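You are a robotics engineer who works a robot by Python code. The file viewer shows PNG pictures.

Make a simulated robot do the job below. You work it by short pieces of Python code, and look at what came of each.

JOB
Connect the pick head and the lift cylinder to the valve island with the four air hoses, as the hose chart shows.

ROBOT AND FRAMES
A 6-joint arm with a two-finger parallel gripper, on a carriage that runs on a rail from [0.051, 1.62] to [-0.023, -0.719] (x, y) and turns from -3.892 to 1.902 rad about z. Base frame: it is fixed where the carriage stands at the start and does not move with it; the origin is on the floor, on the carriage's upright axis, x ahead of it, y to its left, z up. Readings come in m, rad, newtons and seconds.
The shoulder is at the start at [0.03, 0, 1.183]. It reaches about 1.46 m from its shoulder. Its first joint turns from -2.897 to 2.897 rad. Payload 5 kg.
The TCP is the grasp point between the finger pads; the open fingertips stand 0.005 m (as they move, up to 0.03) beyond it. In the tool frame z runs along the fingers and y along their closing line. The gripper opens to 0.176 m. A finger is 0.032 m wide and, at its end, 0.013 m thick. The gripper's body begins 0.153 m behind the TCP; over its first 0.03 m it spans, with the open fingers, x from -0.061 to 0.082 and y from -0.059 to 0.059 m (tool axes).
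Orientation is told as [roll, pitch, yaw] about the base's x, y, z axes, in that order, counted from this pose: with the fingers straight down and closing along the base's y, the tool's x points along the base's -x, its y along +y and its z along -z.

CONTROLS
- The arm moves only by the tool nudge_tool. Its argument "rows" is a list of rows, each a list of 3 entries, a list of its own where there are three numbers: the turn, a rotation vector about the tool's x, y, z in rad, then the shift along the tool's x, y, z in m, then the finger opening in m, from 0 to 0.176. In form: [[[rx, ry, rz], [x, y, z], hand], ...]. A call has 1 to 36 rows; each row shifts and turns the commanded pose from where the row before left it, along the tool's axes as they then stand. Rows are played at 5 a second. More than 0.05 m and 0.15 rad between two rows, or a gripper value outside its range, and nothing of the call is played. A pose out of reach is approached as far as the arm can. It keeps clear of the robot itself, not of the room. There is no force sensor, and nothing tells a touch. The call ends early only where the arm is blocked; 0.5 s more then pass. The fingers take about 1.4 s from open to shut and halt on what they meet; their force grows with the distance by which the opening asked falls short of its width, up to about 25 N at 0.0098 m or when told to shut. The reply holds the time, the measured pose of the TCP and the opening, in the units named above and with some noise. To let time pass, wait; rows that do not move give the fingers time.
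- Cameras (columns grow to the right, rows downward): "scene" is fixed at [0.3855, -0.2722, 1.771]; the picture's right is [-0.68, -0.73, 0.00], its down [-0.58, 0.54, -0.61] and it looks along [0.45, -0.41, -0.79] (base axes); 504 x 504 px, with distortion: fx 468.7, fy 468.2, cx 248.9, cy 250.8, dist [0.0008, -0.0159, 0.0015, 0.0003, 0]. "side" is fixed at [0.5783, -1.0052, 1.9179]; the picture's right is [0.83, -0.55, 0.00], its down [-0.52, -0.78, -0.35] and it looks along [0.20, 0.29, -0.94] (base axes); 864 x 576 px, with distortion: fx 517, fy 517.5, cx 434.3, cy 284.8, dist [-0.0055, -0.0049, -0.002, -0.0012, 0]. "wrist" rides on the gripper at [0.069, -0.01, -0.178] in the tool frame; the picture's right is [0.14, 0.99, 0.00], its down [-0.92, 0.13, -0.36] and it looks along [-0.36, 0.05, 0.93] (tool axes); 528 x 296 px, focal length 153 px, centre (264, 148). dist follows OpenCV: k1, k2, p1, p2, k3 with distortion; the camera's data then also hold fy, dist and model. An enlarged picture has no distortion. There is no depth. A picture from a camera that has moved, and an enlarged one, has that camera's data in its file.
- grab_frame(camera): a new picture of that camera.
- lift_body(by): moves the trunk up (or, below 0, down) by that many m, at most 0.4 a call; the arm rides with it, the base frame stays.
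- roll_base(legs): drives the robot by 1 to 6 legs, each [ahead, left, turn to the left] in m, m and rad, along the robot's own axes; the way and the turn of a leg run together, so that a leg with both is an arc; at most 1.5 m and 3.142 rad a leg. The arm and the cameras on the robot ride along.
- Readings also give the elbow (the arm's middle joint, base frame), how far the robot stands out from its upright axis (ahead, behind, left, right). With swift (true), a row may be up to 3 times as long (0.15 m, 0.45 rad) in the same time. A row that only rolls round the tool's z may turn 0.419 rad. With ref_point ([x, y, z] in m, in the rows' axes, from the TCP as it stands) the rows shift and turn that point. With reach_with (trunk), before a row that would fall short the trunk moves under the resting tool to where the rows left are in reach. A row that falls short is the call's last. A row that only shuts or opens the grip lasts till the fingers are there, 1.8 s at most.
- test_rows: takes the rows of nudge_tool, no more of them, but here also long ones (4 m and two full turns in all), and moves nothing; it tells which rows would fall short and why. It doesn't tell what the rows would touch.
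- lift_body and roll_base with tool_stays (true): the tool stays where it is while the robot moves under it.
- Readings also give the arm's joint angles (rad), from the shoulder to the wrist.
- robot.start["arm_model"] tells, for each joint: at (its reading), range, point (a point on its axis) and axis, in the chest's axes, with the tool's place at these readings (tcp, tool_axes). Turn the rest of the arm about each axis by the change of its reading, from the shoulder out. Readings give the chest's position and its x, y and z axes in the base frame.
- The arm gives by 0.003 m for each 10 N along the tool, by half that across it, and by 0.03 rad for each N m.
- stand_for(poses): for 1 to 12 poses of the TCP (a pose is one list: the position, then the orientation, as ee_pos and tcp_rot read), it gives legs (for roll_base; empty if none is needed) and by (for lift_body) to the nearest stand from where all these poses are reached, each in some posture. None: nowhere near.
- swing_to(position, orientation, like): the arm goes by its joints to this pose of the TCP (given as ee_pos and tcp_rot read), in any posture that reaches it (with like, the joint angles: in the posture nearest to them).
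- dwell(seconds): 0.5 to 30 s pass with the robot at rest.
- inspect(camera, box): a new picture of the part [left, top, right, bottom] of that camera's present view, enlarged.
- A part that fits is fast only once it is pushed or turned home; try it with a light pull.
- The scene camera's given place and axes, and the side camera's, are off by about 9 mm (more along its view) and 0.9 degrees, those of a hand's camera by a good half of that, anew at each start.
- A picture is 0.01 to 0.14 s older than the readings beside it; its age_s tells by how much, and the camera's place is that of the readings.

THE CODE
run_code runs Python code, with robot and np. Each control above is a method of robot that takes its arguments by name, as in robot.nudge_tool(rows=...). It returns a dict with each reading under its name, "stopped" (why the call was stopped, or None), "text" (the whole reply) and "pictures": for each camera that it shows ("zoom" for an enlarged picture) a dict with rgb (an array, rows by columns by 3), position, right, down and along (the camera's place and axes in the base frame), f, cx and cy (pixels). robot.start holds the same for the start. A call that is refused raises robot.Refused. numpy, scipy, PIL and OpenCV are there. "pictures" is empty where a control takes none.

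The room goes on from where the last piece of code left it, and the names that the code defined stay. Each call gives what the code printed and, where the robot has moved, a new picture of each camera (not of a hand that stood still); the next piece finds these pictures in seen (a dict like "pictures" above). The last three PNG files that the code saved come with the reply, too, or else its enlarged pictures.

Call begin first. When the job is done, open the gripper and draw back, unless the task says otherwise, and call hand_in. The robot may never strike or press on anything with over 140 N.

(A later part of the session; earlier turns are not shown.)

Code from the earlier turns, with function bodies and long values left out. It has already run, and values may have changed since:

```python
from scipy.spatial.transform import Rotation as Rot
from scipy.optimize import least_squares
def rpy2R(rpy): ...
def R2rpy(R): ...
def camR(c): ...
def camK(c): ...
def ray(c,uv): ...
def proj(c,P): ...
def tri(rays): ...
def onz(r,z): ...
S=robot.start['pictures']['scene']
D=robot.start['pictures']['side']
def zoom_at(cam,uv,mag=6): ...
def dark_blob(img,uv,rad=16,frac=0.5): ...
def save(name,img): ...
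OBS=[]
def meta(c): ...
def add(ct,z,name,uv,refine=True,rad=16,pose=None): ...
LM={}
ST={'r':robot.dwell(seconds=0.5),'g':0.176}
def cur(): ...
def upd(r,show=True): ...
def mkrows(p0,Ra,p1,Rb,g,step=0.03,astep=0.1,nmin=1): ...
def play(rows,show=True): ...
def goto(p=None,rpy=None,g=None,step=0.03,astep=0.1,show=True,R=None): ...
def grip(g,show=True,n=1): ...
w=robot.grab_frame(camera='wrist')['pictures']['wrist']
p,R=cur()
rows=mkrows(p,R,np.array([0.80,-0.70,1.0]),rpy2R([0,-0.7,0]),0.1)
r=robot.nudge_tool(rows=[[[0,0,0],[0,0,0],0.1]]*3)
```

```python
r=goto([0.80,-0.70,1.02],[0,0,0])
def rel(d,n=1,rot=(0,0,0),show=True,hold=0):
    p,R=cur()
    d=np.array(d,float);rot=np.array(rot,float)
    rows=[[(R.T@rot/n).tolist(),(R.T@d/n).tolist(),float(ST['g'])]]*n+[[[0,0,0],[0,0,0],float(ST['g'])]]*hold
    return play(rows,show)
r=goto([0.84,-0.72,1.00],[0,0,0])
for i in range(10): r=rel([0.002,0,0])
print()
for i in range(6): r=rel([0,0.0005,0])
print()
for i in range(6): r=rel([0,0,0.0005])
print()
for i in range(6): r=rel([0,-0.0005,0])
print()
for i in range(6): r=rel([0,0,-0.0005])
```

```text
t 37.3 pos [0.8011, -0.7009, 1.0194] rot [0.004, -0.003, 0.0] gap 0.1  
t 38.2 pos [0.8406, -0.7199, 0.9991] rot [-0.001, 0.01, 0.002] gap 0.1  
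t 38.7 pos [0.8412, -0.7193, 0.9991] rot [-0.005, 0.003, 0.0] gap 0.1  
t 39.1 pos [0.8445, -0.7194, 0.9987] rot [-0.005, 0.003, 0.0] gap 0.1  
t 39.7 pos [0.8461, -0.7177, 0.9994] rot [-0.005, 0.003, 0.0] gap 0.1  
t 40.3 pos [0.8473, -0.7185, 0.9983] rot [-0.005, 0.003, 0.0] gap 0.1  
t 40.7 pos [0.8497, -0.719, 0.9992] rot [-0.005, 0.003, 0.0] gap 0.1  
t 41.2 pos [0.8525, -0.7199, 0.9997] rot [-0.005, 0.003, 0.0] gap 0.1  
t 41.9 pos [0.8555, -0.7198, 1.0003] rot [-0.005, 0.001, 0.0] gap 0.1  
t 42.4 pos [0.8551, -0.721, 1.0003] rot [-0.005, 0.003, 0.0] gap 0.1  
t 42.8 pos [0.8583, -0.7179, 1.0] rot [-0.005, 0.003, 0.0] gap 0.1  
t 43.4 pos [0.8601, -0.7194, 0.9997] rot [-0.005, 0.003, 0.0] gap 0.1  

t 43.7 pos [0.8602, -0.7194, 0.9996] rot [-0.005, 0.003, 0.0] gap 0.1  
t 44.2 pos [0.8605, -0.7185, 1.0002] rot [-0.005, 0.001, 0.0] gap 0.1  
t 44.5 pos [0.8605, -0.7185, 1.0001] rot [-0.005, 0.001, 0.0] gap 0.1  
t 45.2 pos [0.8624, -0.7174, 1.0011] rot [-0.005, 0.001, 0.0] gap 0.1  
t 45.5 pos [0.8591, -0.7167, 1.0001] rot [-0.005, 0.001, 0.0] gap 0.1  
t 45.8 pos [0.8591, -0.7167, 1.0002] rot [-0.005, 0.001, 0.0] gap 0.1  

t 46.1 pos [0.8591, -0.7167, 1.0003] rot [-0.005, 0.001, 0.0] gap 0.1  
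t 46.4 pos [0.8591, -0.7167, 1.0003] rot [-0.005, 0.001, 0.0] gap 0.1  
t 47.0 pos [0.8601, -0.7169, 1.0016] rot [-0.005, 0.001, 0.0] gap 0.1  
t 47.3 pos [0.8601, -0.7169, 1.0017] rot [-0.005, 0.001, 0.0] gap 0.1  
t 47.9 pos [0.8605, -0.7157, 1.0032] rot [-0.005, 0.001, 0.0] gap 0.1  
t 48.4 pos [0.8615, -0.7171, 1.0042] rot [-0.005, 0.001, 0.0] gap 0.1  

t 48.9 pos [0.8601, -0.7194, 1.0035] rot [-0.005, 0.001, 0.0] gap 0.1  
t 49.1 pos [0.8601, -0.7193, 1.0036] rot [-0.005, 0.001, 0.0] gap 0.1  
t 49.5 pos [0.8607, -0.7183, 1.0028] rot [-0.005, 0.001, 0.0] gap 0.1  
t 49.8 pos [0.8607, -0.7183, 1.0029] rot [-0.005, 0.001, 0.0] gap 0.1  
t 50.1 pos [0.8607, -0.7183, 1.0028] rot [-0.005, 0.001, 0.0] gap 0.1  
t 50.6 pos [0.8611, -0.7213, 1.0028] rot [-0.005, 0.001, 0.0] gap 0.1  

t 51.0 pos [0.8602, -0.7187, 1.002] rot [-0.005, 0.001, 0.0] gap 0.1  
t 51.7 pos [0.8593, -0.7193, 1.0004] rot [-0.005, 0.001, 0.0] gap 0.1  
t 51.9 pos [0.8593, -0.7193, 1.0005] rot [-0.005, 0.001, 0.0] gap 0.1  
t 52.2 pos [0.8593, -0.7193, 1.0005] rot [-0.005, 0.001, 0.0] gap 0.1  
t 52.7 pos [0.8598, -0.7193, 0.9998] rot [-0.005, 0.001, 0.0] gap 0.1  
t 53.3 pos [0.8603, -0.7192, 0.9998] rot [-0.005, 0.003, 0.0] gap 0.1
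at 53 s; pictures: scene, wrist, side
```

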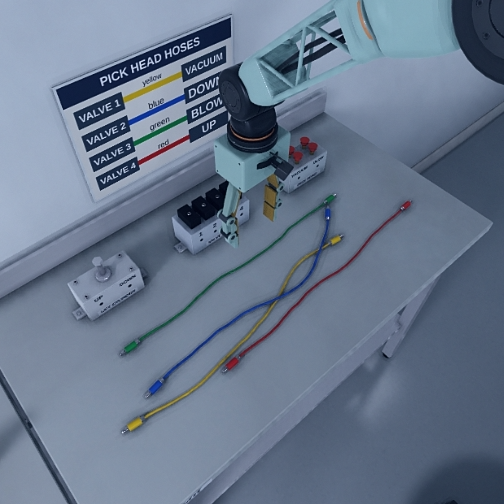

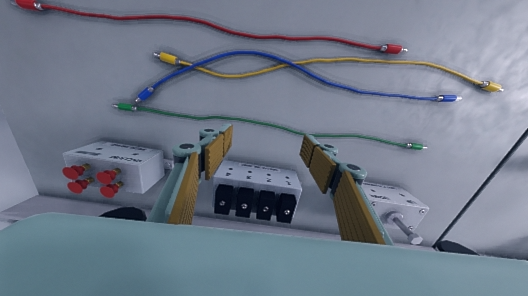

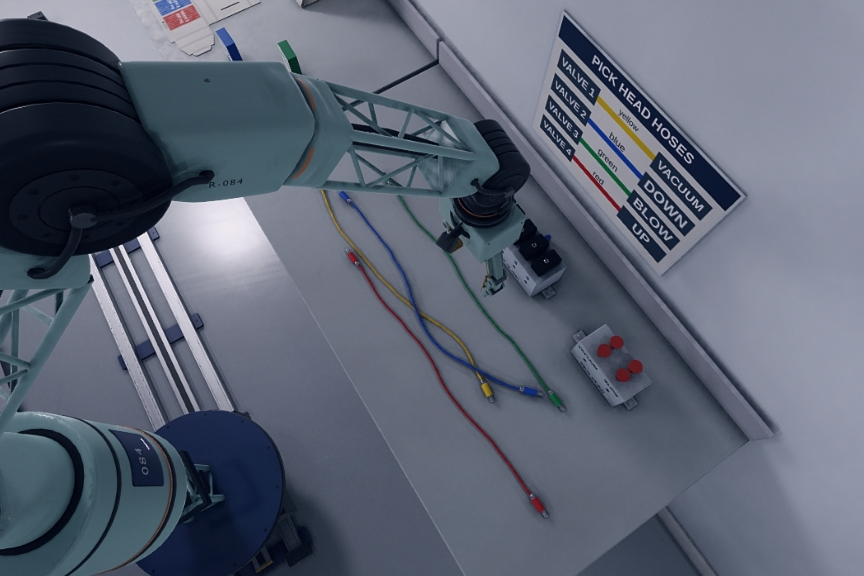

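```python
w=robot.grab_frame(camera='wrist')['pictures']['wrist']
uv=proj(w,np.array([LM['V2'],LM['V3']])).mean(0)
z=zoom_at('wrist',(257,185),5)
print(meta(z),uv)
print(proj(z,np.array([LM[k] for k in ['V1','V2','V3','V4','s1','s2','s3','s4']])))
```

```text
{'position': array([ 0.7927, -0.7281,  1.1773]), 'right': array([-0.1414,  0.9899, -0.0045]), 'down': array([0.9237, 0.1336, 0.359 ]), 'along': array([ 0.356 ,  0.0467, -0.9333]), 'f': 756.9, 'cx': 298.5, 'cy': -34.5, 'age_s': 0.025} [255.0697 177.4444]
[[403.7053 132.8964]
 [304.6028 118.2108]
 [204.2701 103.3561]
 [102.5599  88.5477]
 [403.0714 325.905 ]
 [287.2654 310.143 ]
 [169.8764 294.1449]
 [ 50.5342 278.0964]]
at 53 s; pictures: 102_zoom.png
```

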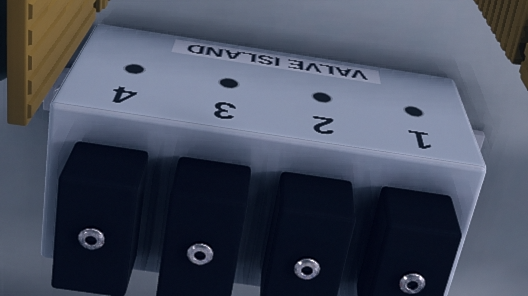

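```python
uvs=np.array([(413,111),(322,97),(229,83),(134,69)],float)
log=[]
def meas():
    global uvs
    z=zoom_at('wrist',(257,185),5)
    uvs=np.array([dark_blob(z['rgb'],u,16)[0] for u in uvs])
    r=ST['r']
    log.append((r['ee_pos'],z['position'],uvs.copy()))
    print(np.array(r['ee_pos']),np.array(r['tcp_rot']),z['position'],z['along'],z['right'],uvs.mean(0), r['joint angles'])
meas();meas()
for i in range(8): r=rel([0,0.0005,0],show=False);meas()
print()
for i in range(8): r=rel([-0.001,0,0],show=False);meas()
print()
for i in range(5): r=rel([0,-0.002,0],show=False);meas()
```

```text
[ 0.8603 -0.7192  0.9998] [-0.005  0.003  0.   ] [ 0.7927 -0.7281  1.1773] [ 0.356   0.0467 -0.9333] [-0.1414  0.9899 -0.0045] [274.2411  89.7928] [0.101, 0.763, 0.0, 1.56, -0.005, 0.822, -0.101]
[ 0.8603 -0.7192  0.9998] [-0.005  0.003  0.   ] [ 0.7927 -0.7281  1.1773] [ 0.356   0.0467 -0.9333] [-0.1414  0.9899 -0.0045] [274.247   89.7914] [0.101, 0.763, 0.0, 1.56, -0.005, 0.822, -0.101]
[ 0.8593 -0.7204  0.9999] [-0.005  0.001  0.   ] [ 0.792  -0.7285  1.1781] [ 0.3574  0.0462 -0.9328] [-0.1409  0.99   -0.0049] [274.3334  90.3759] [0.101, 0.763, 0.0, 1.562, -0.005, 0.819, -0.101]
[ 0.8597 -0.7183  1.    ] [-0.005  0.001  0.   ] [ 0.7921 -0.7265  1.1792] [ 0.3567  0.0454 -0.9331] [-0.1404  0.9901 -0.0054] [271.192   88.9851] [0.099, 0.763, 0.0, 1.562, -0.005, 0.82, -0.099]
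[ 0.8612 -0.7177  0.9998] [-0.005  0.001  0.   ] [ 0.7923 -0.7271  1.1771] [ 0.3555  0.0468 -0.9335] [-0.1396  0.9902 -0.0035] [271.1439  90.3383] [0.099, 0.763, 0.0, 1.562, -0.005, 0.819, -0.099]
[ 0.8608 -0.718   1.    ] [-0.005  0.001  0.   ] [ 0.7926 -0.7265  1.1787] [ 0.3553  0.0454 -0.9337] [-0.1388  0.9903 -0.0047] [269.6498  87.8539] [0.099, 0.763, 0.0, 1.56, -0.005, 0.822, -0.099]
[ 0.8606 -0.716   0.998 ] [-0.005  0.001  0.   ] [ 0.7924 -0.7253  1.177 ] [ 0.3585  0.0474 -0.9324] [-0.141   0.99   -0.0039] [268.0398  90.2409] [0.098, 0.763, 0.0, 1.562, -0.005, 0.817, -0.098]
[ 0.8593 -0.7173  0.9993] [-0.005  0.001  0.   ] [ 0.7897 -0.7247  1.1781] [ 0.3563  0.0469 -0.9332] [-0.1405  0.9901 -0.0039] [266.3163  91.3392] [0.098, 0.761, 0.0, 1.566, -0.005, 0.817, -0.098]
[ 0.8593 -0.7173  0.9993] [-0.005  0.001  0.   ] [ 0.7897 -0.7247  1.1781] [ 0.356   0.047  -0.9333] [-0.1406  0.9901 -0.0038] [266.1624  91.3162] [0.098, 0.761, 0.0, 1.566, -0.005, 0.817, -0.098]
[ 0.8593 -0.7154  0.9986] [-0.005  0.001  0.   ] [ 0.7914 -0.7237  1.1777] [ 0.3581  0.048  -0.9324] [-0.1422  0.9898 -0.0037] [264.7963  89.9569] [0.096, 0.763, 0.0, 1.564, -0.005, 0.819, -0.096]

[ 0.8592 -0.7139  0.9988] [-0.005  0.001  0.   ] [ 0.7909 -0.7232  1.1775] [ 0.3577  0.0455 -0.9328] [-0.1396  0.9902 -0.0052] [263.1193  91.1049] [0.096, 0.761, 0.0, 1.566, -0.005, 0.815, -0.096]
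[ 0.8584 -0.7163  0.9989] [-0.005  0.001  0.   ] [ 0.791  -0.7244  1.1773] [ 0.3575  0.0479 -0.9327] [-0.1413  0.99   -0.0034] [264.6907  92.3729] [0.096, 0.761, 0.0, 1.567, -0.005, 0.815, -0.098]
[ 0.8584 -0.7142  0.9995] [-0.005  0.001  0.   ] [ 0.7896 -0.7231  1.1784] [ 0.3584  0.0468 -0.9324] [-0.1398  0.9902 -0.004 ] [262.8972  92.2869] [0.096, 0.759, 0.0, 1.569, -0.005, 0.815, -0.096]
[ 0.8566 -0.7151  1.001 ] [-0.005  0.001  0.   ] [ 0.788  -0.7237  1.1785] [ 0.3581  0.0481 -0.9325] [-0.1394  0.9903 -0.0025] [264.4896  93.8039] [0.098, 0.757, 0.0, 1.571, -0.005, 0.815, -0.098]
[ 0.8556 -0.7158  0.9997] [-0.005  0.001  0.   ] [ 0.7884 -0.7248  1.1777] [ 0.3562  0.0474 -0.9332] [-0.1404  0.9901 -0.0033] [266.0893  95.321 ] [0.098, 0.757, 0.0, 1.573, -0.005, 0.813, -0.098]
[ 0.8558 -0.7158  0.9994] [-0.005  0.001  0.   ] [ 0.7871 -0.723   1.1783] [ 0.357   0.0485 -0.9328] [-0.1411  0.99   -0.0025] [263.8528  97.2561] [0.098, 0.756, 0.0, 1.576, -0.005, 0.812, -0.096]
[ 0.8537 -0.7163  0.9998] [-0.005  0.001  0.   ] [ 0.7863 -0.7245  1.178 ] [ 0.3568  0.0477 -0.9329] [-0.1412  0.99   -0.0035] [263.475  100.0593] [0.098, 0.754, 0.0, 1.58, -0.005, 0.808, -0.098]
[ 0.8509 -0.7151  0.9994] [-0.005  0.001  0.   ] [ 0.7835 -0.7246  1.1762] [ 0.3571  0.0489 -0.9328] [-0.1403  0.9901 -0.0018] [263.5714 104.4314] [0.098, 0.752, 0.0, 1.585, -0.005, 0.805, -0.098]

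[ 0.8525 -0.7165  0.9996] [-0.005  0.001  0.   ] [ 0.7852 -0.7267  1.1781] [ 0.3564  0.0465 -0.9332] [-0.1385  0.9904 -0.0035] [267.6415 103.9524] [0.099, 0.754, 0.0, 1.583, -0.005, 0.808, -0.101]
[ 0.8519 -0.7193  0.9993] [-0.005  0.001  0.   ] [ 0.7844 -0.7293  1.1781] [ 0.3571  0.0486 -0.9328] [-0.1411  0.99   -0.0024] [271.8768 103.9778] [0.103, 0.754, 0.0, 1.581, -0.005, 0.808, -0.103]
[ 0.8528 -0.7208  0.9996] [-0.005  0.001  0.   ] [ 0.7847 -0.7295  1.1781] [ 0.3564  0.0473 -0.9331] [-0.1397  0.9902 -0.0032] [276.0638 104.2762] [0.105, 0.754, 0.0, 1.581, -0.005, 0.808, -0.105]
[ 0.8518 -0.7233  1.0008] [-0.005  0.001  0.   ] [ 0.7858 -0.7324  1.1782] [ 0.356   0.0475 -0.9333] [-0.1395  0.9902 -0.0028] [280.3641 104.5681] [0.106, 0.754, 0.0, 1.58, -0.005, 0.81, -0.106]
[ 0.8523 -0.7246  0.9999] [-0.005  0.001  0.   ] [ 0.784  -0.7339  1.178 ] [ 0.3574  0.0492 -0.9327] [-0.1395  0.9902 -0.0011] [285.0324 106.5149] [0.11, 0.754, 0.0, 1.581, -0.005, 0.808, -0.11]
at 63 s; pictures: scene, wrist, side, 142_zoom.png, 144_zoom.png, 146_zoom.png
```

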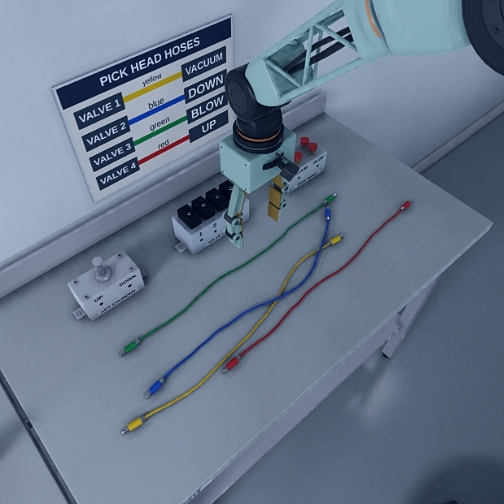

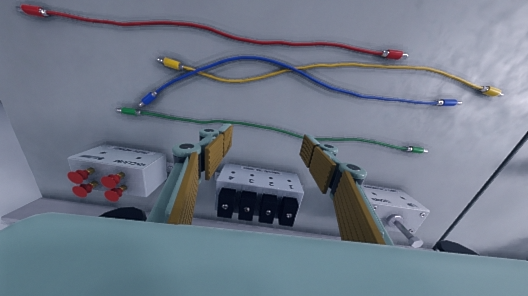

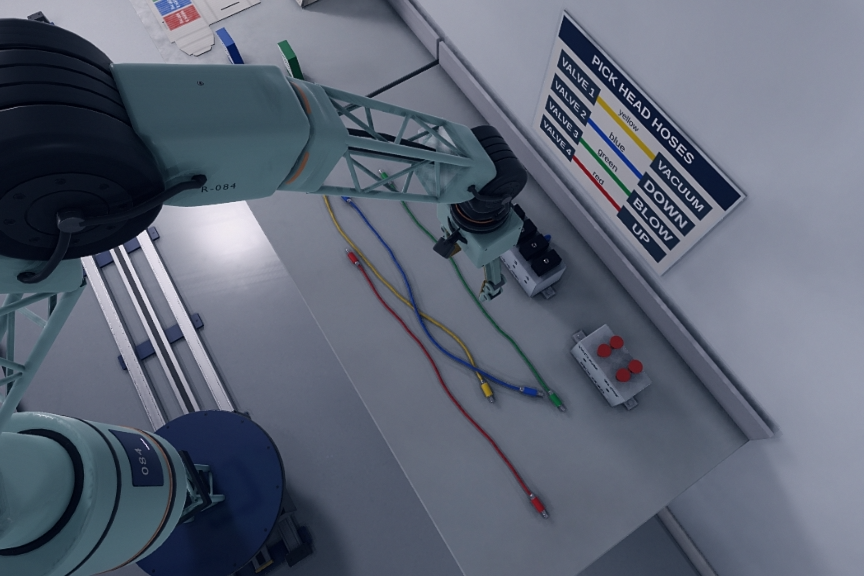

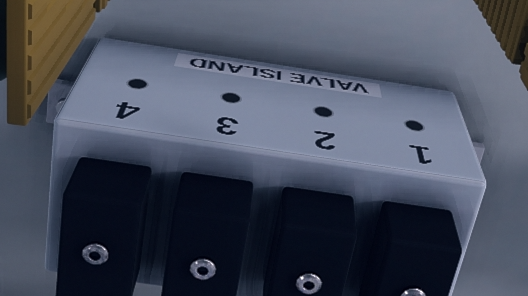

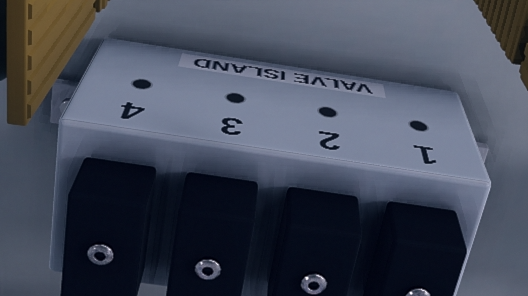

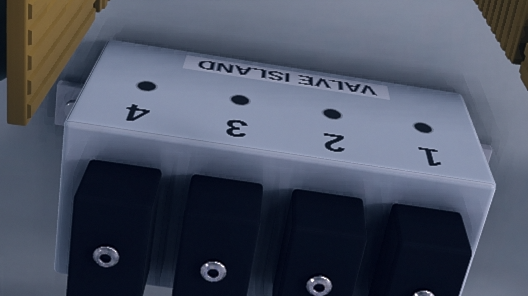

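```python
VIEWS=[] # wrist views: dict(p,R,cpos,cR)
NAMES=[n for n in LM]
CAL={'scene':np.zeros(6),'side':np.zeros(6),'wrist':np.zeros(6)}
def apply(pos,Rc,d): # d in camera frame: translation, rotvec
    return pos+Rc.T@d[:3], Rot.from_rotvec(d[3:]).as_matrix().T@Rc
def cal(c,ct,dv=None):
    pos,Rc=apply(np.array(c['position'],float),camR(c),CAL[ct])
    if dv is not None: pos,Rc=apply(pos,Rc,dv)
    o=dict(c);o.update(position=pos,right=Rc[0],down=Rc[1],along=Rc[2]);return o
def pj(pos,Rc,c,P):
    X=(P-pos)@Rc.T
    return np.stack([c['f']*X[...,0]/X[...,2]+c['cx'],c.get('fy',c['f'])*X[...,1]/X[...,2]+c['cy']],-1)
def newview(z):
    p,R=cur(); VIEWS.append(dict(p=p,R=R,cpos=np.array(z['position']),cR=camR(z),dv=np.zeros(6)));return len(VIEWS)-1
def BA(verbose=True):
    names=[n for n in LM if sum(o['name']==n for o in OBS)>=2]
    ni={n:i for i,n in enumerate(names)}
    obs=[o for o in OBS if o['name'] in ni]
    x0=np.concatenate([CAL['scene'],CAL['side'],CAL['wrist']]+[v['dv'] for v in VIEWS]+[LM[n] for n in names])
    nv=len(VIEWS)
    idx=np.array([ni[o['name']] for o in obs]);UV=np.array([o['uv'] for o in obs])
    F=np.array([[o['c']['f'],o['c'].get('fy',o['c']['f'])] for o in obs]);C=np.array([[o['c']['cx'],o['c']['cy']] for o in obs])
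    ci=np.array([0 if o['ct']=='scene' else 1 if o['ct']=='side' else 2+o['pose'] for o in obs])
    sig=np.array([o.get('sig',0.5 if o['name'][0] in 'VUDB' else 0.8 if o['name'][0]=='s' else 1.2) for o in obs])
    base=[(np.array(S['position']),camR(S)),(np.array(D['position']),camR(D))]+[(v['cpos'],v['cR']) for v in VIEWS]
    def res(x,raw=False):
        cs=[apply(*base[0],x[0:6]),apply(*base[1],x[6:12])]
        for j in range(nv): cs.append(apply(*apply(*base[2+j],x[12:18]),x[18+6*j:24+6*j]))
        Ps=np.array([c[0] for c in cs])[ci];Rs=np.array([c[1] for c in cs])[ci]
        L=x[18+6*nv:].reshape(-1,3)[idx]
        X=np.einsum('nij,nj->ni',Rs,L-Ps)
        e=F*X[:,:2]/X[:,2:]+C-UV
        if raw: return e
        e=e/sig[:,None]; n=np.linalg.norm(e,axis=1,keepdims=True)+1e-9
        e=e*np.sqrt(np.log1p((n/2.5)**2))*2.5/n
        pr=np.concatenate([x[0:6]/([.008,.008,.015]+[.012]*3),x[6:12]/([.008,.008,.015]+[.012]*3),x[12:18]/([.004,.004,.007]+[.007]*3),(x[18:18+6*nv].reshape(-1,6)/([.0006]*3+[.0012]*3)).ravel()])
        return np.concatenate([e.ravel(),pr])
    s=least_squares(res,x0,x_scale=0.001,method='lm')
    x=s.x;CAL['scene'],CAL['side'],CAL['wrist']=x[0:6],x[6:12],x[12:18]
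    for j,v in enumerate(VIEWS): v['dv']=x[18+6*j:24+6*j]
    for n in names: LM[n]=x[18+6*nv+3*ni[n]:][:3].copy()
    e=res(x,True)
    for o,ee in zip(obs,e): o['e']=ee
    if verbose:
        cov=np.linalg.inv(s.jac.T@s.jac);sd=np.sqrt(np.diag(cov))
        for i,k in enumerate(CAL): print(k,CAL[k],'sd',sd[6*i:6*i+6],'rms',np.sqrt(np.mean([o['e']**2 for o in obs if o['ct']==k])))
        for n in names: print(n,LM[n],sd[18+6*nv+3*ni[n]:][:3],sum(o['name']==n for o in obs))
z=zoom_at('wrist',(257,185),5);j=newview(z)
for n,u in zip(['V1','V2','V3','V4'],uvs): add('wrist',z,n,u,pose=j)
for n,u in {'s2':(319,286),'s3':(213,271),'s4':(106,256)}.items(): add('wrist',z,n,u,rad=7,pose=j)
BA()
za=zoom_at('wrist',(115,170),4.5);zb=zoom_at('wrist',(390,210),5)
print(proj(cal(za,'wrist'),np.array([LM['VAC'],LM['BLOW']])),proj(cal(zb,'wrist'),np.array([LM[k] for k in ['UP','DOWN','cFL','cBL']])))
```

```text
wrist V1 [422.5549 127.3015] [-0.0008 -0.0034] 132
wrist V2 [331.7431 113.5482] [0.0018 0.0052] 135
wrist V3 [239.6404  99.5771] [ 0.0117 -0.0001] 138
wrist V4 [146.2027  85.6338] [-0.0014 -0.0004] 141
wrist s2 [318.7993 287.3706] [-0.2007  1.3706] 69
wrist s3 [212.7067 272.7841] [-0.2933  1.7841] 72
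wrist s4 [105.0862 257.8242] [-0.9138  1.8242] 73
scene [-0.0014  0.0058 -0.0037 -0.0119 -0.0005 -0.0092] sd [0.0058 0.0063 0.0109 0.0059 0.0055 0.0057] rms 0.15810607682356417
side [0.0002 0.0009 0.0078 0.0069 0.0005 0.011 ] sd [0.0059 0.0055 0.0106 0.0053 0.0057 0.0058] rms 0.12080779226728851
wrist [-0.0012  0.0009 -0.0031 -0.0012 -0.0012 -0.0019] sd [0.0037 0.0037 0.0063 0.0064 0.006  0.0054] rms 0.036382290028972246
UP [ 0.9739 -0.3815  0.8894] [0.0061 0.0065 0.0088] 2
DOWN [ 0.9719 -0.4532  0.8891] [0.0059 0.0058 0.0087] 2
cFL [ 0.9855 -0.363   0.9272] [0.0062 0.0066 0.0084] 2
cFR [ 0.9825 -0.4724  0.9267] [0.006  0.0056 0.0083] 2
cBL [ 1.0333 -0.3643  0.9272] [0.0066 0.0067 0.0085] 2
cBR [ 1.0304 -0.4738  0.9267] [0.0064 0.0056 0.0083] 2
V1 [ 0.9665 -0.6533  0.8881] [0.0057 0.0045 0.0086] 3
V2 [ 0.9654 -0.6951  0.8879] [0.0057 0.0044 0.0087] 3
V3 [ 0.9642 -0.737   0.8877] [0.0058 0.0044 0.0087] 3
V4 [ 0.9633 -0.7788  0.8874] [0.0058 0.0044 0.0088] 3
s1 [ 1.0065 -0.6545  0.9508] [0.006  0.0044 0.008 ] 2
s2 [ 1.0054 -0.6963  0.9505] [0.006  0.0043 0.008 ] 3
s3 [ 1.0043 -0.7381  0.9503] [0.006  0.0043 0.0081] 3
s4 [ 1.0032 -0.78    0.9501] [0.006  0.0043 0.0081] 3
VAC [ 0.9578 -0.9793  0.8862] [0.0061 0.0057 0.0092] 2
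BLOW [ 0.9561 -1.0513  0.8857] [0.0063 0.0064 0.0094] 2
pFL [ 0.9775 -0.9879  0.9493] [0.0062 0.0057 0.0086] 2
pFR [ 0.9761 -1.044   0.949 ] [0.0063 0.0062 0.0087] 2
pBL [ 1.0073 -0.9886  0.9495] [0.0065 0.0057 0.0086] 2
pBR [ 1.0056 -1.0444  0.9495] [0.0066 0.0063 0.0088] 2
[[371.0622  94.7928]
 [213.538   71.1678]] [[329.3648  88.9958]
 [185.5708  67.1143]
 [431.1842 173.8658]
 [374.4013 254.0758]]
at 63 s; pictures: 148_zoom.png, 149_zoom.png, 150_zoom.png
```

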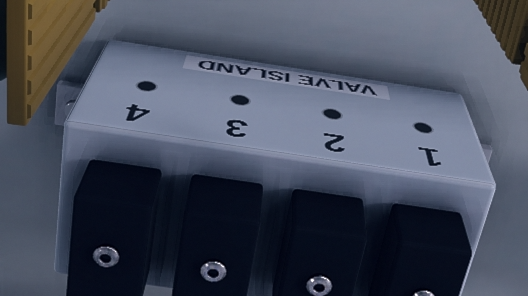

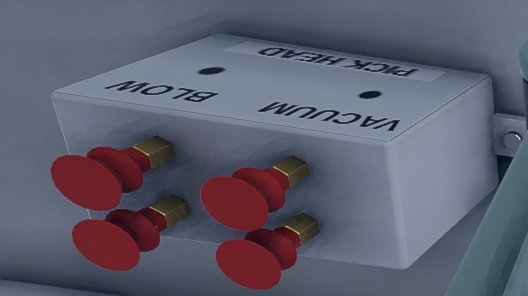

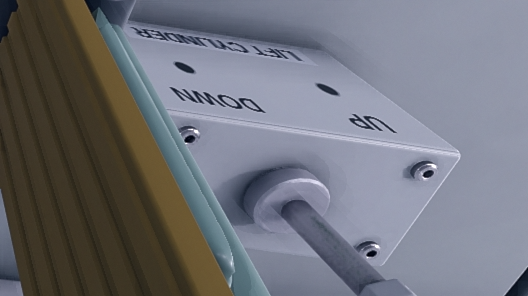

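```python
GROUPS={'cyl':['UP','DOWN','cFL','cFR','cBL','cBR'],'val':['V1','V2','V3','V4','s1','s2','s3','s4'],'ph':['VAC','BLOW']}
PORTS=['UP','DOWN','V1','V2','V3','V4','VAC','BLOW']
def fitzoom(cam,uv,margin=6,maxmag=6):
    W,H={'scene':(504,504),'side':(864,576),'wrist':(528,296)}[cam]
    lo,hi=uv.min(0)-margin,uv.max(0)+margin
    mag=min(maxmag,W/(hi[0]-lo[0]),H/(hi[1]-lo[1]))
    return zoom_at(cam,(lo+hi)/2,max(mag,1.05))
def detect(z,c,n,tol=7):
    u=proj(c,LM[n])[0];H,W=z['rgb'].shape[:2]
    if not(18<u[0]<W-18 and 18<u[1]<H-18): return None
    X=camR(c)@(LM[n]-c['position']);d=np.linalg.norm(X);v=(LM[n]-c['position'])/d
    isport=n in PORTS
    cosv=v[0] if isport else -v[2]
    if cosv<0.2: return None
    rr=0.0034 if isport else 0.0017
    ea=np.pi*rr**2*cosv*c['f']**2/d**2/(X[2]/d)**3
    rad=int(max(6,min(17,rr*c['f']/X[2]*2.0+2)))
    try: p,a=dark_blob(z['rgb'],u,rad)
    except Exception: return None
    if not np.isfinite(p).all() or np.linalg.norm(p-u)>tol or not(0.6<a/ea<1.6): return None
    col=z['rgb'][int(p[1])-rad:int(p[1])+rad,int(p[0])-rad:int(p[0])+rad].reshape(-1,3).astype(float)
    if len(col)==0: return None
    if np.mean(col[:,0]>col[:,2]+12)>0.05: return None
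    return p,a/ea,p-u
def survey(tol=7,verbose=True):
    w=robot.grab_frame(camera='wrist')['pictures']['wrist'];j=newview(w);cw=cal(w,'wrist');out=[]
    for g,ns in GROUPS.items():
        P=np.array([LM[n] for n in ns]);X=(P-cw['position'])@camR(cw).T
        uv=proj(cw,P);ok=(X[:,2]>0.05)&(uv[:,0]>5)&(uv[:,0]<523)&(uv[:,1]>5)&(uv[:,1]<215+uv[:,0]*0.07)
        if not ok.any(): continue
        z=fitzoom('wrist',uv[ok]);c=cal(z,'wrist')
        for n,k in zip(ns,ok):
            if not k: continue
            d=detect(z,c,n,tol)
            if d is not None:
                OBS.append(dict(ct='wrist',c=meta(z),name=n,uv=d[0],pose=j));out.append('%s(%.1f,%.1f|%.2f)'%(n,d[2][0],d[2][1],d[1]))
    if verbose: print(j,' '.join(out))
    return j
survey()
grip(0.17,n=2,show=False)
for tgt,rp in [([0.86,-0.72,0.96],[0,0,0]),([0.86,-0.86,0.97],[0,0,0]),([0.86,-1.0,0.97],[0,0,0]),([0.88,-1.0,1.05],[0,0,0])]:
    goto(tgt,rp,show=False);upd(robot.dwell(seconds=0.5),False);survey();BA(False)
BA()
```

```text
1 UP(-2.7,0.1|1.34) DOWN(-1.7,0.2|1.36) cFL(-3.9,-0.3|1.54) cFR(-2.0,-0.1|1.52) cBL(-3.7,-0.7|1.50) V1(-0.0,0.0|1.40) V2(0.1,0.0|1.41) V3(0.1,-0.0|1.43) V4(0.1,-0.1|1.44) s1(-0.3,-0.4|1.50) s2(-0.0,-0.1|1.50) s3(0.1,0.1|1.51) s4(0.2,0.1|1.53) VAC(-1.7,-0.4|1.52) BLOW(-2.9,-0.8|1.50)
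2 V1(-3.9,-1.5|1.40) V2(-3.8,-1.3|1.41) V3(-3.9,-1.2|1.43) V4(-4.1,-1.0|1.45) s1(-4.4,-2.2|1.37) s2(-4.1,-1.5|1.43) s3(-4.1,-1.1|1.48) s4(-4.3,-0.9|1.52) BLOW(-6.4,-1.3|0.97)
3 UP(-4.6,-4.6|1.20) DOWN(-4.6,-4.7|1.28) cBL(4.1,-1.3|0.89) V2(-3.1,-3.7|1.38) V3(-3.0,-3.6|1.39) V4(-2.8,-3.5|1.41) s3(-3.5,-4.6|1.31) s4(-3.3,-4.1|1.42) VAC(-4.3,-3.7|1.46)
4 DOWN(3.7,1.3|1.15) cFR(5.7,2.8|1.34) cBR(4.4,1.7|1.51) s4(5.7,2.8|1.45)
5 UP(1.1,-1.9|1.30) DOWN(1.7,-1.6|1.33) cFL(0.8,-2.1|1.45) cFR(0.9,-1.9|1.46) cBR(0.7,-2.0|1.51) V1(2.0,-1.0|1.35) VAC(2.2,-0.3|1.46) BLOW(1.7,-0.1|1.50)
scene [-0.0029  0.0088 -0.0062 -0.0094  0.0023 -0.0077] sd [0.0047 0.0051 0.0058 0.0043 0.0041 0.003 ] rms 0.2662997947211851
side [-0.0019 -0.0001  0.006   0.0039  0.0038  0.0141] sd [0.0047 0.0042 0.0056 0.0036 0.0041 0.0029] rms 0.2881035569655165
wrist [-0.0024  0.0014 -0.0018  0.0017 -0.0033  0.0005] sd [0.0034 0.0036 0.0056 0.0049 0.0025 0.0024] rms 0.5498175319192908
UP [ 0.9766 -0.3826  0.8845] [0.0044 0.0038 0.0058] 5
DOWN [ 0.9742 -0.4546  0.8845] [0.0044 0.0038 0.0057] 6
cFL [ 0.9884 -0.3639  0.9222] [0.0044 0.0038 0.0058] 4
cFR [ 0.9848 -0.474   0.9226] [0.0043 0.0037 0.0057] 5
cBL [ 1.0357 -0.3656  0.9237] [0.0044 0.0039 0.0059] 4
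cBR [ 1.0329 -0.4755  0.9225] [0.0043 0.0038 0.0058] 4
V1 [ 0.9677 -0.6558  0.8849] [0.0043 0.0036 0.0056] 6
V2 [ 0.9664 -0.6978  0.8847] [0.0043 0.0036 0.0056] 6
V3 [ 0.9651 -0.7398  0.8848] [0.0043 0.0036 0.0056] 6
V4 [ 0.9639 -0.7818  0.8848] [0.0043 0.0036 0.0056] 6
s1 [ 1.0079 -0.657   0.9477] [0.0042 0.0036 0.0056] 4
s2 [ 1.0066 -0.699   0.9478] [0.0042 0.0036 0.0056] 5
s3 [ 1.0054 -0.741   0.9477] [0.0042 0.0036 0.0056] 6
s4 [ 1.0039 -0.7829  0.9479] [0.0042 0.0036 0.0056] 7
VAC [ 0.9576 -0.983   0.8846] [0.0044 0.0037 0.0056] 5
BLOW [ 0.9556 -1.0553  0.8842] [0.0044 0.0037 0.0057] 5
pFL [ 0.9772 -0.9916  0.948 ] [0.0043 0.0037 0.0057] 2
pFR [ 0.9756 -1.0478  0.9479] [0.0043 0.0037 0.0057] 2
pBL [ 1.0072 -0.9924  0.9481] [0.0043 0.0037 0.0057] 2
pBR [ 1.0052 -1.0483  0.9484] [0.0043 0.0037 0.0058] 2
at 71 s; pictures: scene, wrist, side, 177_zoom.png, 178_zoom.png, 179_zoom.png
```

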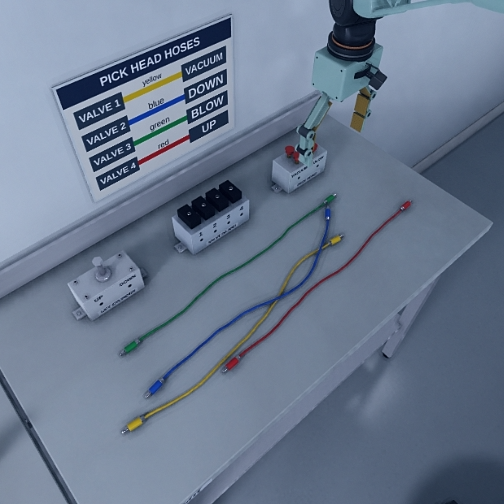

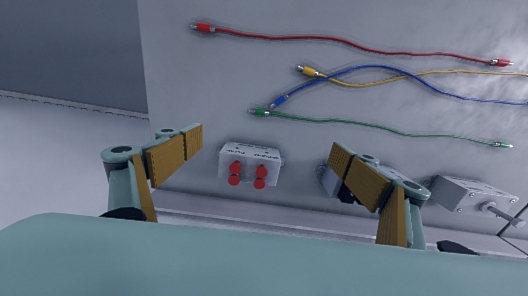

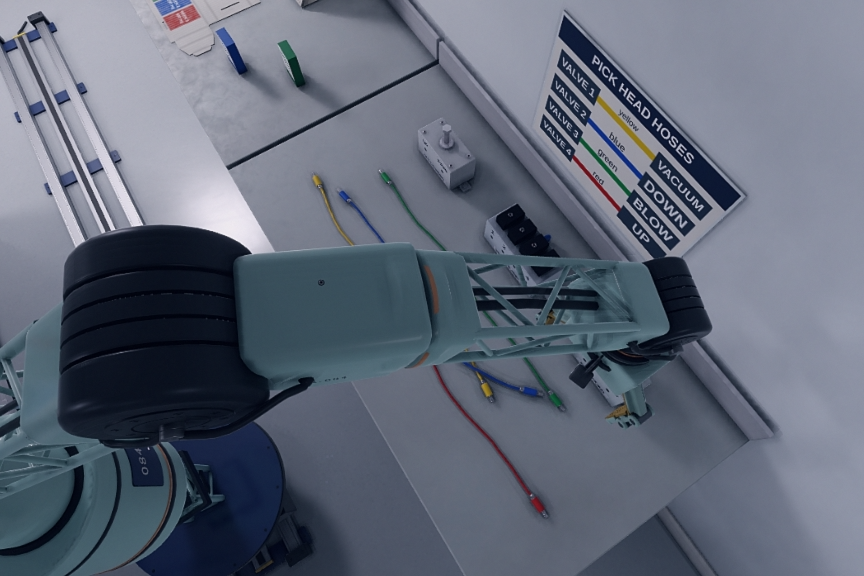

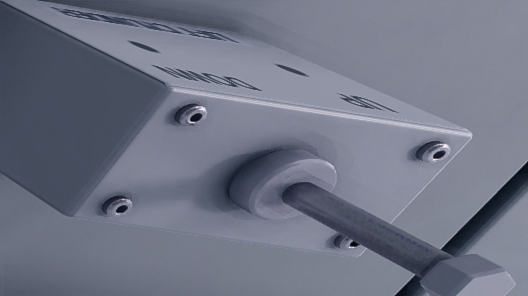

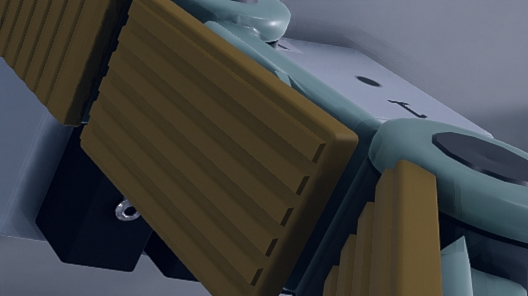

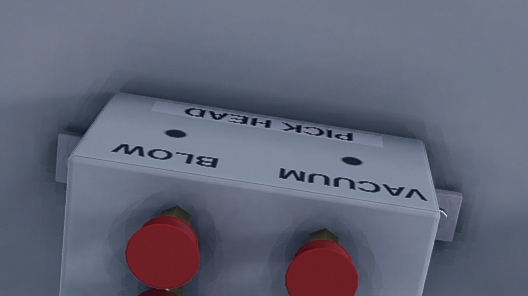

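```python
import inspect as _i
def detect(z,c,n,tol=7):
    u=proj(c,LM[n])[0];H,W=z['rgb'].shape[:2]
    if not(20<u[0]<W-20 and 20<u[1]<H-20): return None
    X=camR(c)@(LM[n]-c['position']);d=np.linalg.norm(X);v=(LM[n]-c['position'])/d
    isport=n in PORTS
    cosv=v[0] if isport else -v[2]
    if cosv<0.2: return None
    rr=0.004 if isport else 0.00205
    ea=np.pi*rr**2*cosv*c['f']**2/d**2/(X[2]/d)**3
    rad=int(max(6,min(24,rr*c['f']/X[2]*(1.6 if isport else 1.7)/(X[2]/d)**0.7+2)))
    try:
        p,a=dark_blob(z['rgb'],u,rad)
        if np.linalg.norm(p-u)<tol*1.5: p,a=dark_blob(z['rgb'],p,rad)
    except Exception: return None
    if not np.isfinite(p).all() or np.linalg.norm(p-u)>tol or not(0.82<a/ea<1.2): return None
    col=z['rgb'][max(0,int(p[1])-rad):int(p[1])+rad,max(0,int(p[0])-rad):int(p[0])+rad].reshape(-1,3).astype(float)
    if len(col)==0: return None
    if np.mean(col[:,0]>col[:,2]+12)>0.05: return None
    return p,a/ea,p-u
OBS[:]=[o for o in OBS if not('e' in o and np.linalg.norm(o['e'])>2.5)]
for tgt,rp in [([0.86,-0.95,1.05],[0,0,0.9]),([0.84,-0.80,1.03],[0,0,1.5]),([0.84,-0.60,1.03],[0,0,0.7]),([0.84,-0.45,1.03],[0,0,0]),([0.84,-0.42,1.03],[0,0,-0.8]),([0.84,-0.6,1.03],[0,0,-1.5]),([0.84,-0.85,1.03],[0,0,-0.8]),
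   ([0.84,-0.72,1.02],[0.5,0,0]),([0.84,-0.72,1.02],[-0.5,0,0]),([0.82,-0.72,1.05],[0,0.3,0]),([0.85,-0.72,0.98],[0,-0.3,0]),([0.88,-0.42,0.97],[0,-0.3,0]),([0.88,-0.42,0.96],[0,0,0])]:
    goto(tgt,rp,show=False);upd(robot.dwell(seconds=0.5),False);survey(10);BA(False)
BA()
```

```text
6 V1(-1.1,-2.3|0.97) V2(-0.7,-1.8|0.95) V3(-0.6,-1.8|0.95) V4(-0.4,-1.5|0.95) s3(-0.4,-2.3|0.93) s4(-0.4,-2.4|0.98) VAC(0.8,-0.6|1.04) BLOW(1.1,-0.3|1.07)
7 V1(1.3,-1.4|1.04) V2(1.4,-1.7|1.02) V3(1.5,-2.2|0.99) V4(1.6,-2.9|1.02) s1(0.8,-1.0|0.89) s2(0.9,-1.7|0.95)
8 UP(-1.3,-2.2|0.97) DOWN(-1.4,-2.0|1.00) cFL(-1.2,-2.2|0.98) cFR(-1.4,-2.3|1.02) cBR(-1.6,-2.3|1.03) V1(-1.6,-1.7|1.01) V3(-2.1,-1.9|1.07) V4(-2.3,-2.1|1.07) s3(-2.3,-1.8|0.97) s4(-2.7,-2.0|1.01)
9 UP(3.6,-2.6|1.02) DOWN(3.8,-2.2|1.03) cFL(4.0,-2.9|1.03) cFR(4.8,-2.5|1.05) cBL(2.9,-4.8|1.01) cBR(4.6,-2.8|1.07) s1(6.1,-1.8|0.96) VAC(3.5,-0.5|1.18)
10 UP(-3.9,-0.8|1.03) DOWN(-3.4,-1.1|1.04) cFR(-3.1,-2.1|1.14) cBL(-5.2,-2.3|0.98) cBR(-3.6,-2.2|1.03) V1(-2.2,-2.4|1.08) V2(-2.3,-2.4|1.09) V3(-1.0,-4.1|0.85)
11 UP(2.7,-2.6|1.05) DOWN(2.5,-2.2|1.03) cFR(3.1,-2.2|1.02) cBR(2.8,-2.2|1.05) V1(2.2,-1.5|1.08) V2(2.1,-1.3|1.09) V3(1.9,-0.8|1.09) V4(1.9,-0.9|1.11) s2(2.8,-1.6|0.93) s3(2.8,-1.4|0.88) s4(2.9,-1.1|0.85)
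12 DOWN(-7.5,0.3|0.99) cFR(-9.6,0.7|1.14) cBR(-9.4,0.5|1.09) V1(-3.3,0.1|1.00) V2(-2.8,0.1|0.99) V3(-2.6,0.2|1.00) V4(-2.4,0.3|1.02) s1(-3.7,0.1|0.96) s2(-3.4,-0.1|1.00) VAC(-2.8,1.6|1.07) BLOW(-3.1,2.4|1.08)
13 DOWN(3.0,-3.4|0.95) cBR(3.2,-3.9|1.02) V1(4.4,-3.0|0.99) V2(5.0,-3.0|1.00) V3(5.5,-2.9|1.02) V4(6.1,-3.0|1.03) s1(5.0,-3.6|0.98) s2(5.9,-3.9|0.97) s3(6.4,-3.6|1.00) s4(7.0,-3.7|1.01) VAC(6.5,-2.5|0.95)
14 V1(3.6,1.5|1.03) V2(3.5,1.5|1.03) V3(3.2,1.4|1.03) V4(3.2,1.3|1.03) s1(4.1,1.5|0.99) s2(4.1,1.6|0.93) s3(3.8,1.5|0.96) s4(3.8,1.4|0.93)
15 DOWN(3.6,-0.1|0.98) cFR(3.7,-0.3|1.08) V1(3.7,-0.7|1.01) V2(3.8,-0.8|1.02) V3(3.9,-1.0|1.03) V4(4.2,-1.1|1.04)
16 cBR(3.8,2.5|0.96) V1(3.3,2.7|1.04) V2(3.3,2.9|1.05) V3(3.1,3.1|1.05) V4(3.1,3.1|1.06) s1(3.5,2.8|0.88) s2(3.4,3.0|0.92) s3(3.4,3.3|0.94) s4(3.3,3.1|0.97) VAC(2.9,3.7|1.08) BLOW(1.3,4.2|1.12)
17 UP(1.9,1.7|1.05) DOWN(1.4,2.2|1.06) cFL(2.2,1.9|1.02) cFR(1.9,2.4|1.04) cBL(1.9,-0.6|0.96) cBR(2.2,2.0|0.99) V1(0.9,2.7|1.09) V2(0.7,3.0|1.09) V3(0.1,3.3|1.11) V4(0.6,3.6|1.11) s4(1.5,3.9|0.83)
18 UP(0.0,2.6|1.03) DOWN(0.4,2.5|1.05) cFL(-0.1,2.8|1.07) cFR(0.8,2.5|1.08) cBL(-0.9,1.3|1.05) cBR(0.5,2.2|1.09) V3(-0.2,1.1|1.16) V4(-0.3,1.0|1.16) s1(0.8,1.4|0.90) s2(0.3,1.4|0.94) s3(-0.3,1.5|0.91) s4(-0.5,1.4|0.90)
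scene [-0.0046  0.0064 -0.0085 -0.0081  0.0043 -0.0085] sd [0.0028 0.0037 0.0015 0.0031 0.0024 0.0017] rms 0.2813975423820864
side [-0.0003 -0.0012  0.0012  0.0039  0.0028  0.0131] sd [0.003  0.0024 0.0014 0.0021 0.0027 0.0013] rms 0.3821949663891969
wrist [-0.0038  0.0024 -0.0067 -0.0017 -0.0025 -0.0003] sd [0.0004 0.0005 0.0008 0.0009 0.0009 0.001 ] rms 0.2856653608281953
UP [ 0.9759 -0.3838  0.8903] [0.0005 0.0004 0.0009] 11
DOWN [ 0.9737 -0.4557  0.8903] [0.0004 0.0004 0.0009] 15
cFL [ 0.9877 -0.3651  0.9281] [0.0006 0.0005 0.001 ] 8
cFR [ 0.9843 -0.475   0.9282] [0.0004 0.0004 0.0009] 13
cBL [ 1.0343 -0.3668  0.9297] [0.0006 0.0005 0.001 ] 7
cBR [ 1.0323 -0.4765  0.9282] [0.0005 0.0004 0.0009] 13
V1 [ 0.9675 -0.6567  0.8905] [0.0003 0.0003 0.0008] 17
V2 [ 0.9662 -0.6987  0.8904] [0.0003 0.0003 0.0008] 16
V3 [ 0.965  -0.7406  0.8904] [0.0003 0.0003 0.0008] 18
V4 [ 0.9638 -0.7827  0.8904] [0.0003 0.0003 0.0008] 17
s1 [ 1.0079 -0.6577  0.953 ] [0.0004 0.0004 0.0008] 11
s2 [ 1.0066 -0.6997  0.9531] [0.0004 0.0004 0.0008] 12
s3 [ 1.0053 -0.7417  0.9531] [0.0004 0.0004 0.0008] 13
s4 [ 1.004  -0.7837  0.9532] [0.0004 0.0004 0.0008] 15
VAC [ 0.9576 -0.9838  0.8904] [0.0004 0.0004 0.0009] 10
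BLOW [ 0.9556 -1.0558  0.8903] [0.0005 0.0005 0.001 ] 8
pFL [ 0.9773 -0.9922  0.9537] [0.0007 0.0006 0.0013] 2
pFR [ 0.9757 -1.0484  0.9537] [0.0007 0.0006 0.0013] 2
pBL [ 1.0072 -0.993   0.9538] [0.0007 0.0006 0.0013] 2
pBR [ 1.0053 -1.0488  0.9542] [0.0008 0.0006 0.0013] 2
at 104 s; pictures: scene, wrist, side, 245_zoom.png, 249_zoom.png, 250_zoom.png
```

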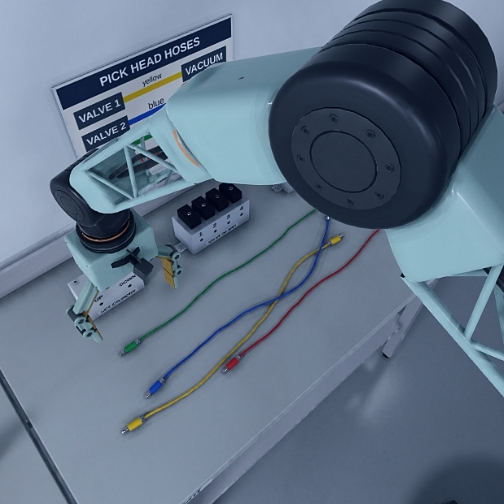

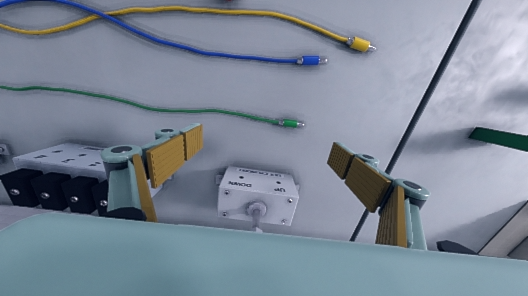

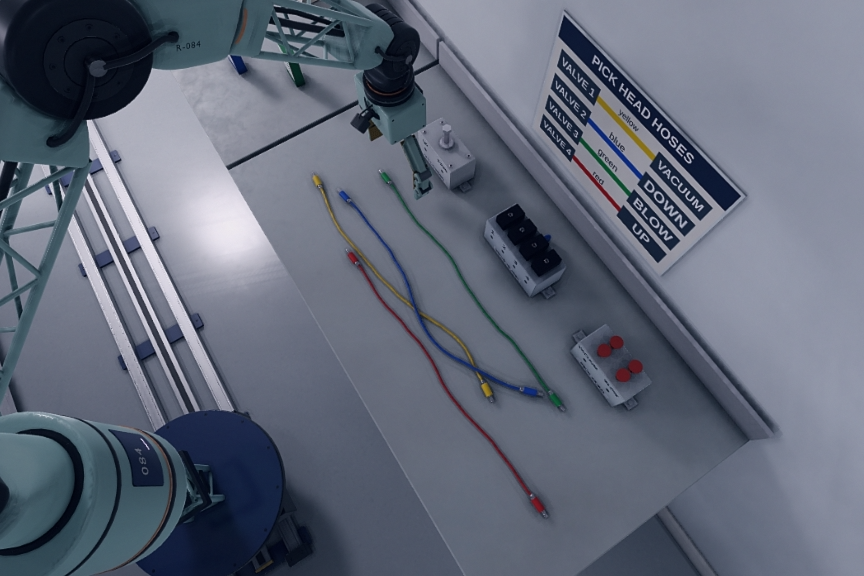

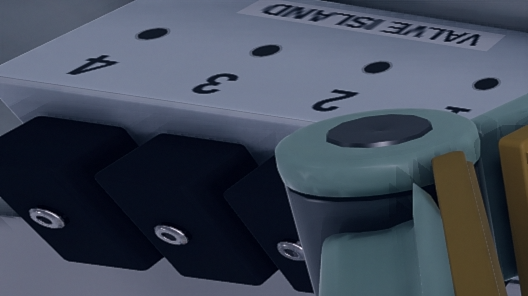

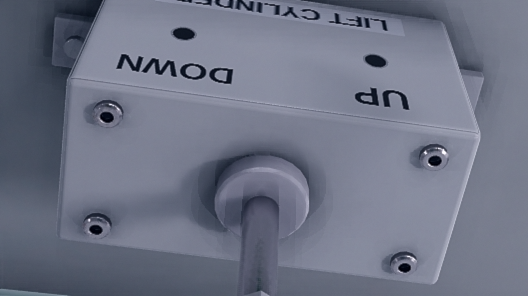

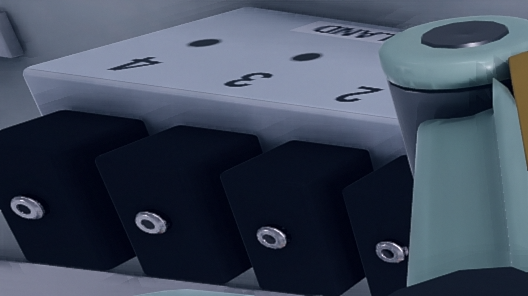

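```python
hs=[];hr=[]
for v in VIEWS:
    pos,Rc=apply(v['cpos'],v['cR'],CAL['wrist']);hs.append(v['R'].T@(pos-v['p']));hr.append(Rc@v['R'])
HP=np.mean(hs,0);u,s,vt=np.linalg.svd(np.mean(hr,0));HR=u@vt
print(HP,np.std(hs,0));print(HR)
print(np.std([v['dv'] for v in VIEWS],0))
FYAW=-0.0303
goto([0.80,-0.60,1.0],[0,0,0],show=False)
grip(0.016,n=3)
goto([0.75,-0.72,1.0],[0,0,0]);upd(robot.dwell(seconds=0.5))
p,R=cur()
zs=zoom_at('scene',proj(cal(S,'scene'),p+[0,0,0.01])[0],6)
zd=zoom_at('side',proj(cal(D,'side'),p+[0,0,0.01])[0],6)
zw=zoom_at('wrist',(268,150),5)
```

```text
[ 0.0686 -0.0131 -0.185 ] [0.0008 0.001  0.0007]
[[ 0.138   0.9904  0.0026]
 [-0.9225  0.1295 -0.3636]
 [-0.3605  0.0477  0.9315]]
[0.0006 0.0004 0.0004 0.0006 0.0009 0.0008]
t 108.1 pos [0.7998, -0.5982, 1.0008] rot [-0.004, -0.005, 0.008] gap 0.0155  
t 109.6 pos [0.7484, -0.7204, 0.9996] rot [0.006, -0.003, 0.001] gap 0.0155  
t 110.1 pos [0.7486, -0.7205, 0.9999] rot [0.0, 0.001, 0.001] gap 0.0155
at 110 s; pictures: scene, wrist, side, 256_zoom.png, 257_zoom.png, 258_zoom.png
```

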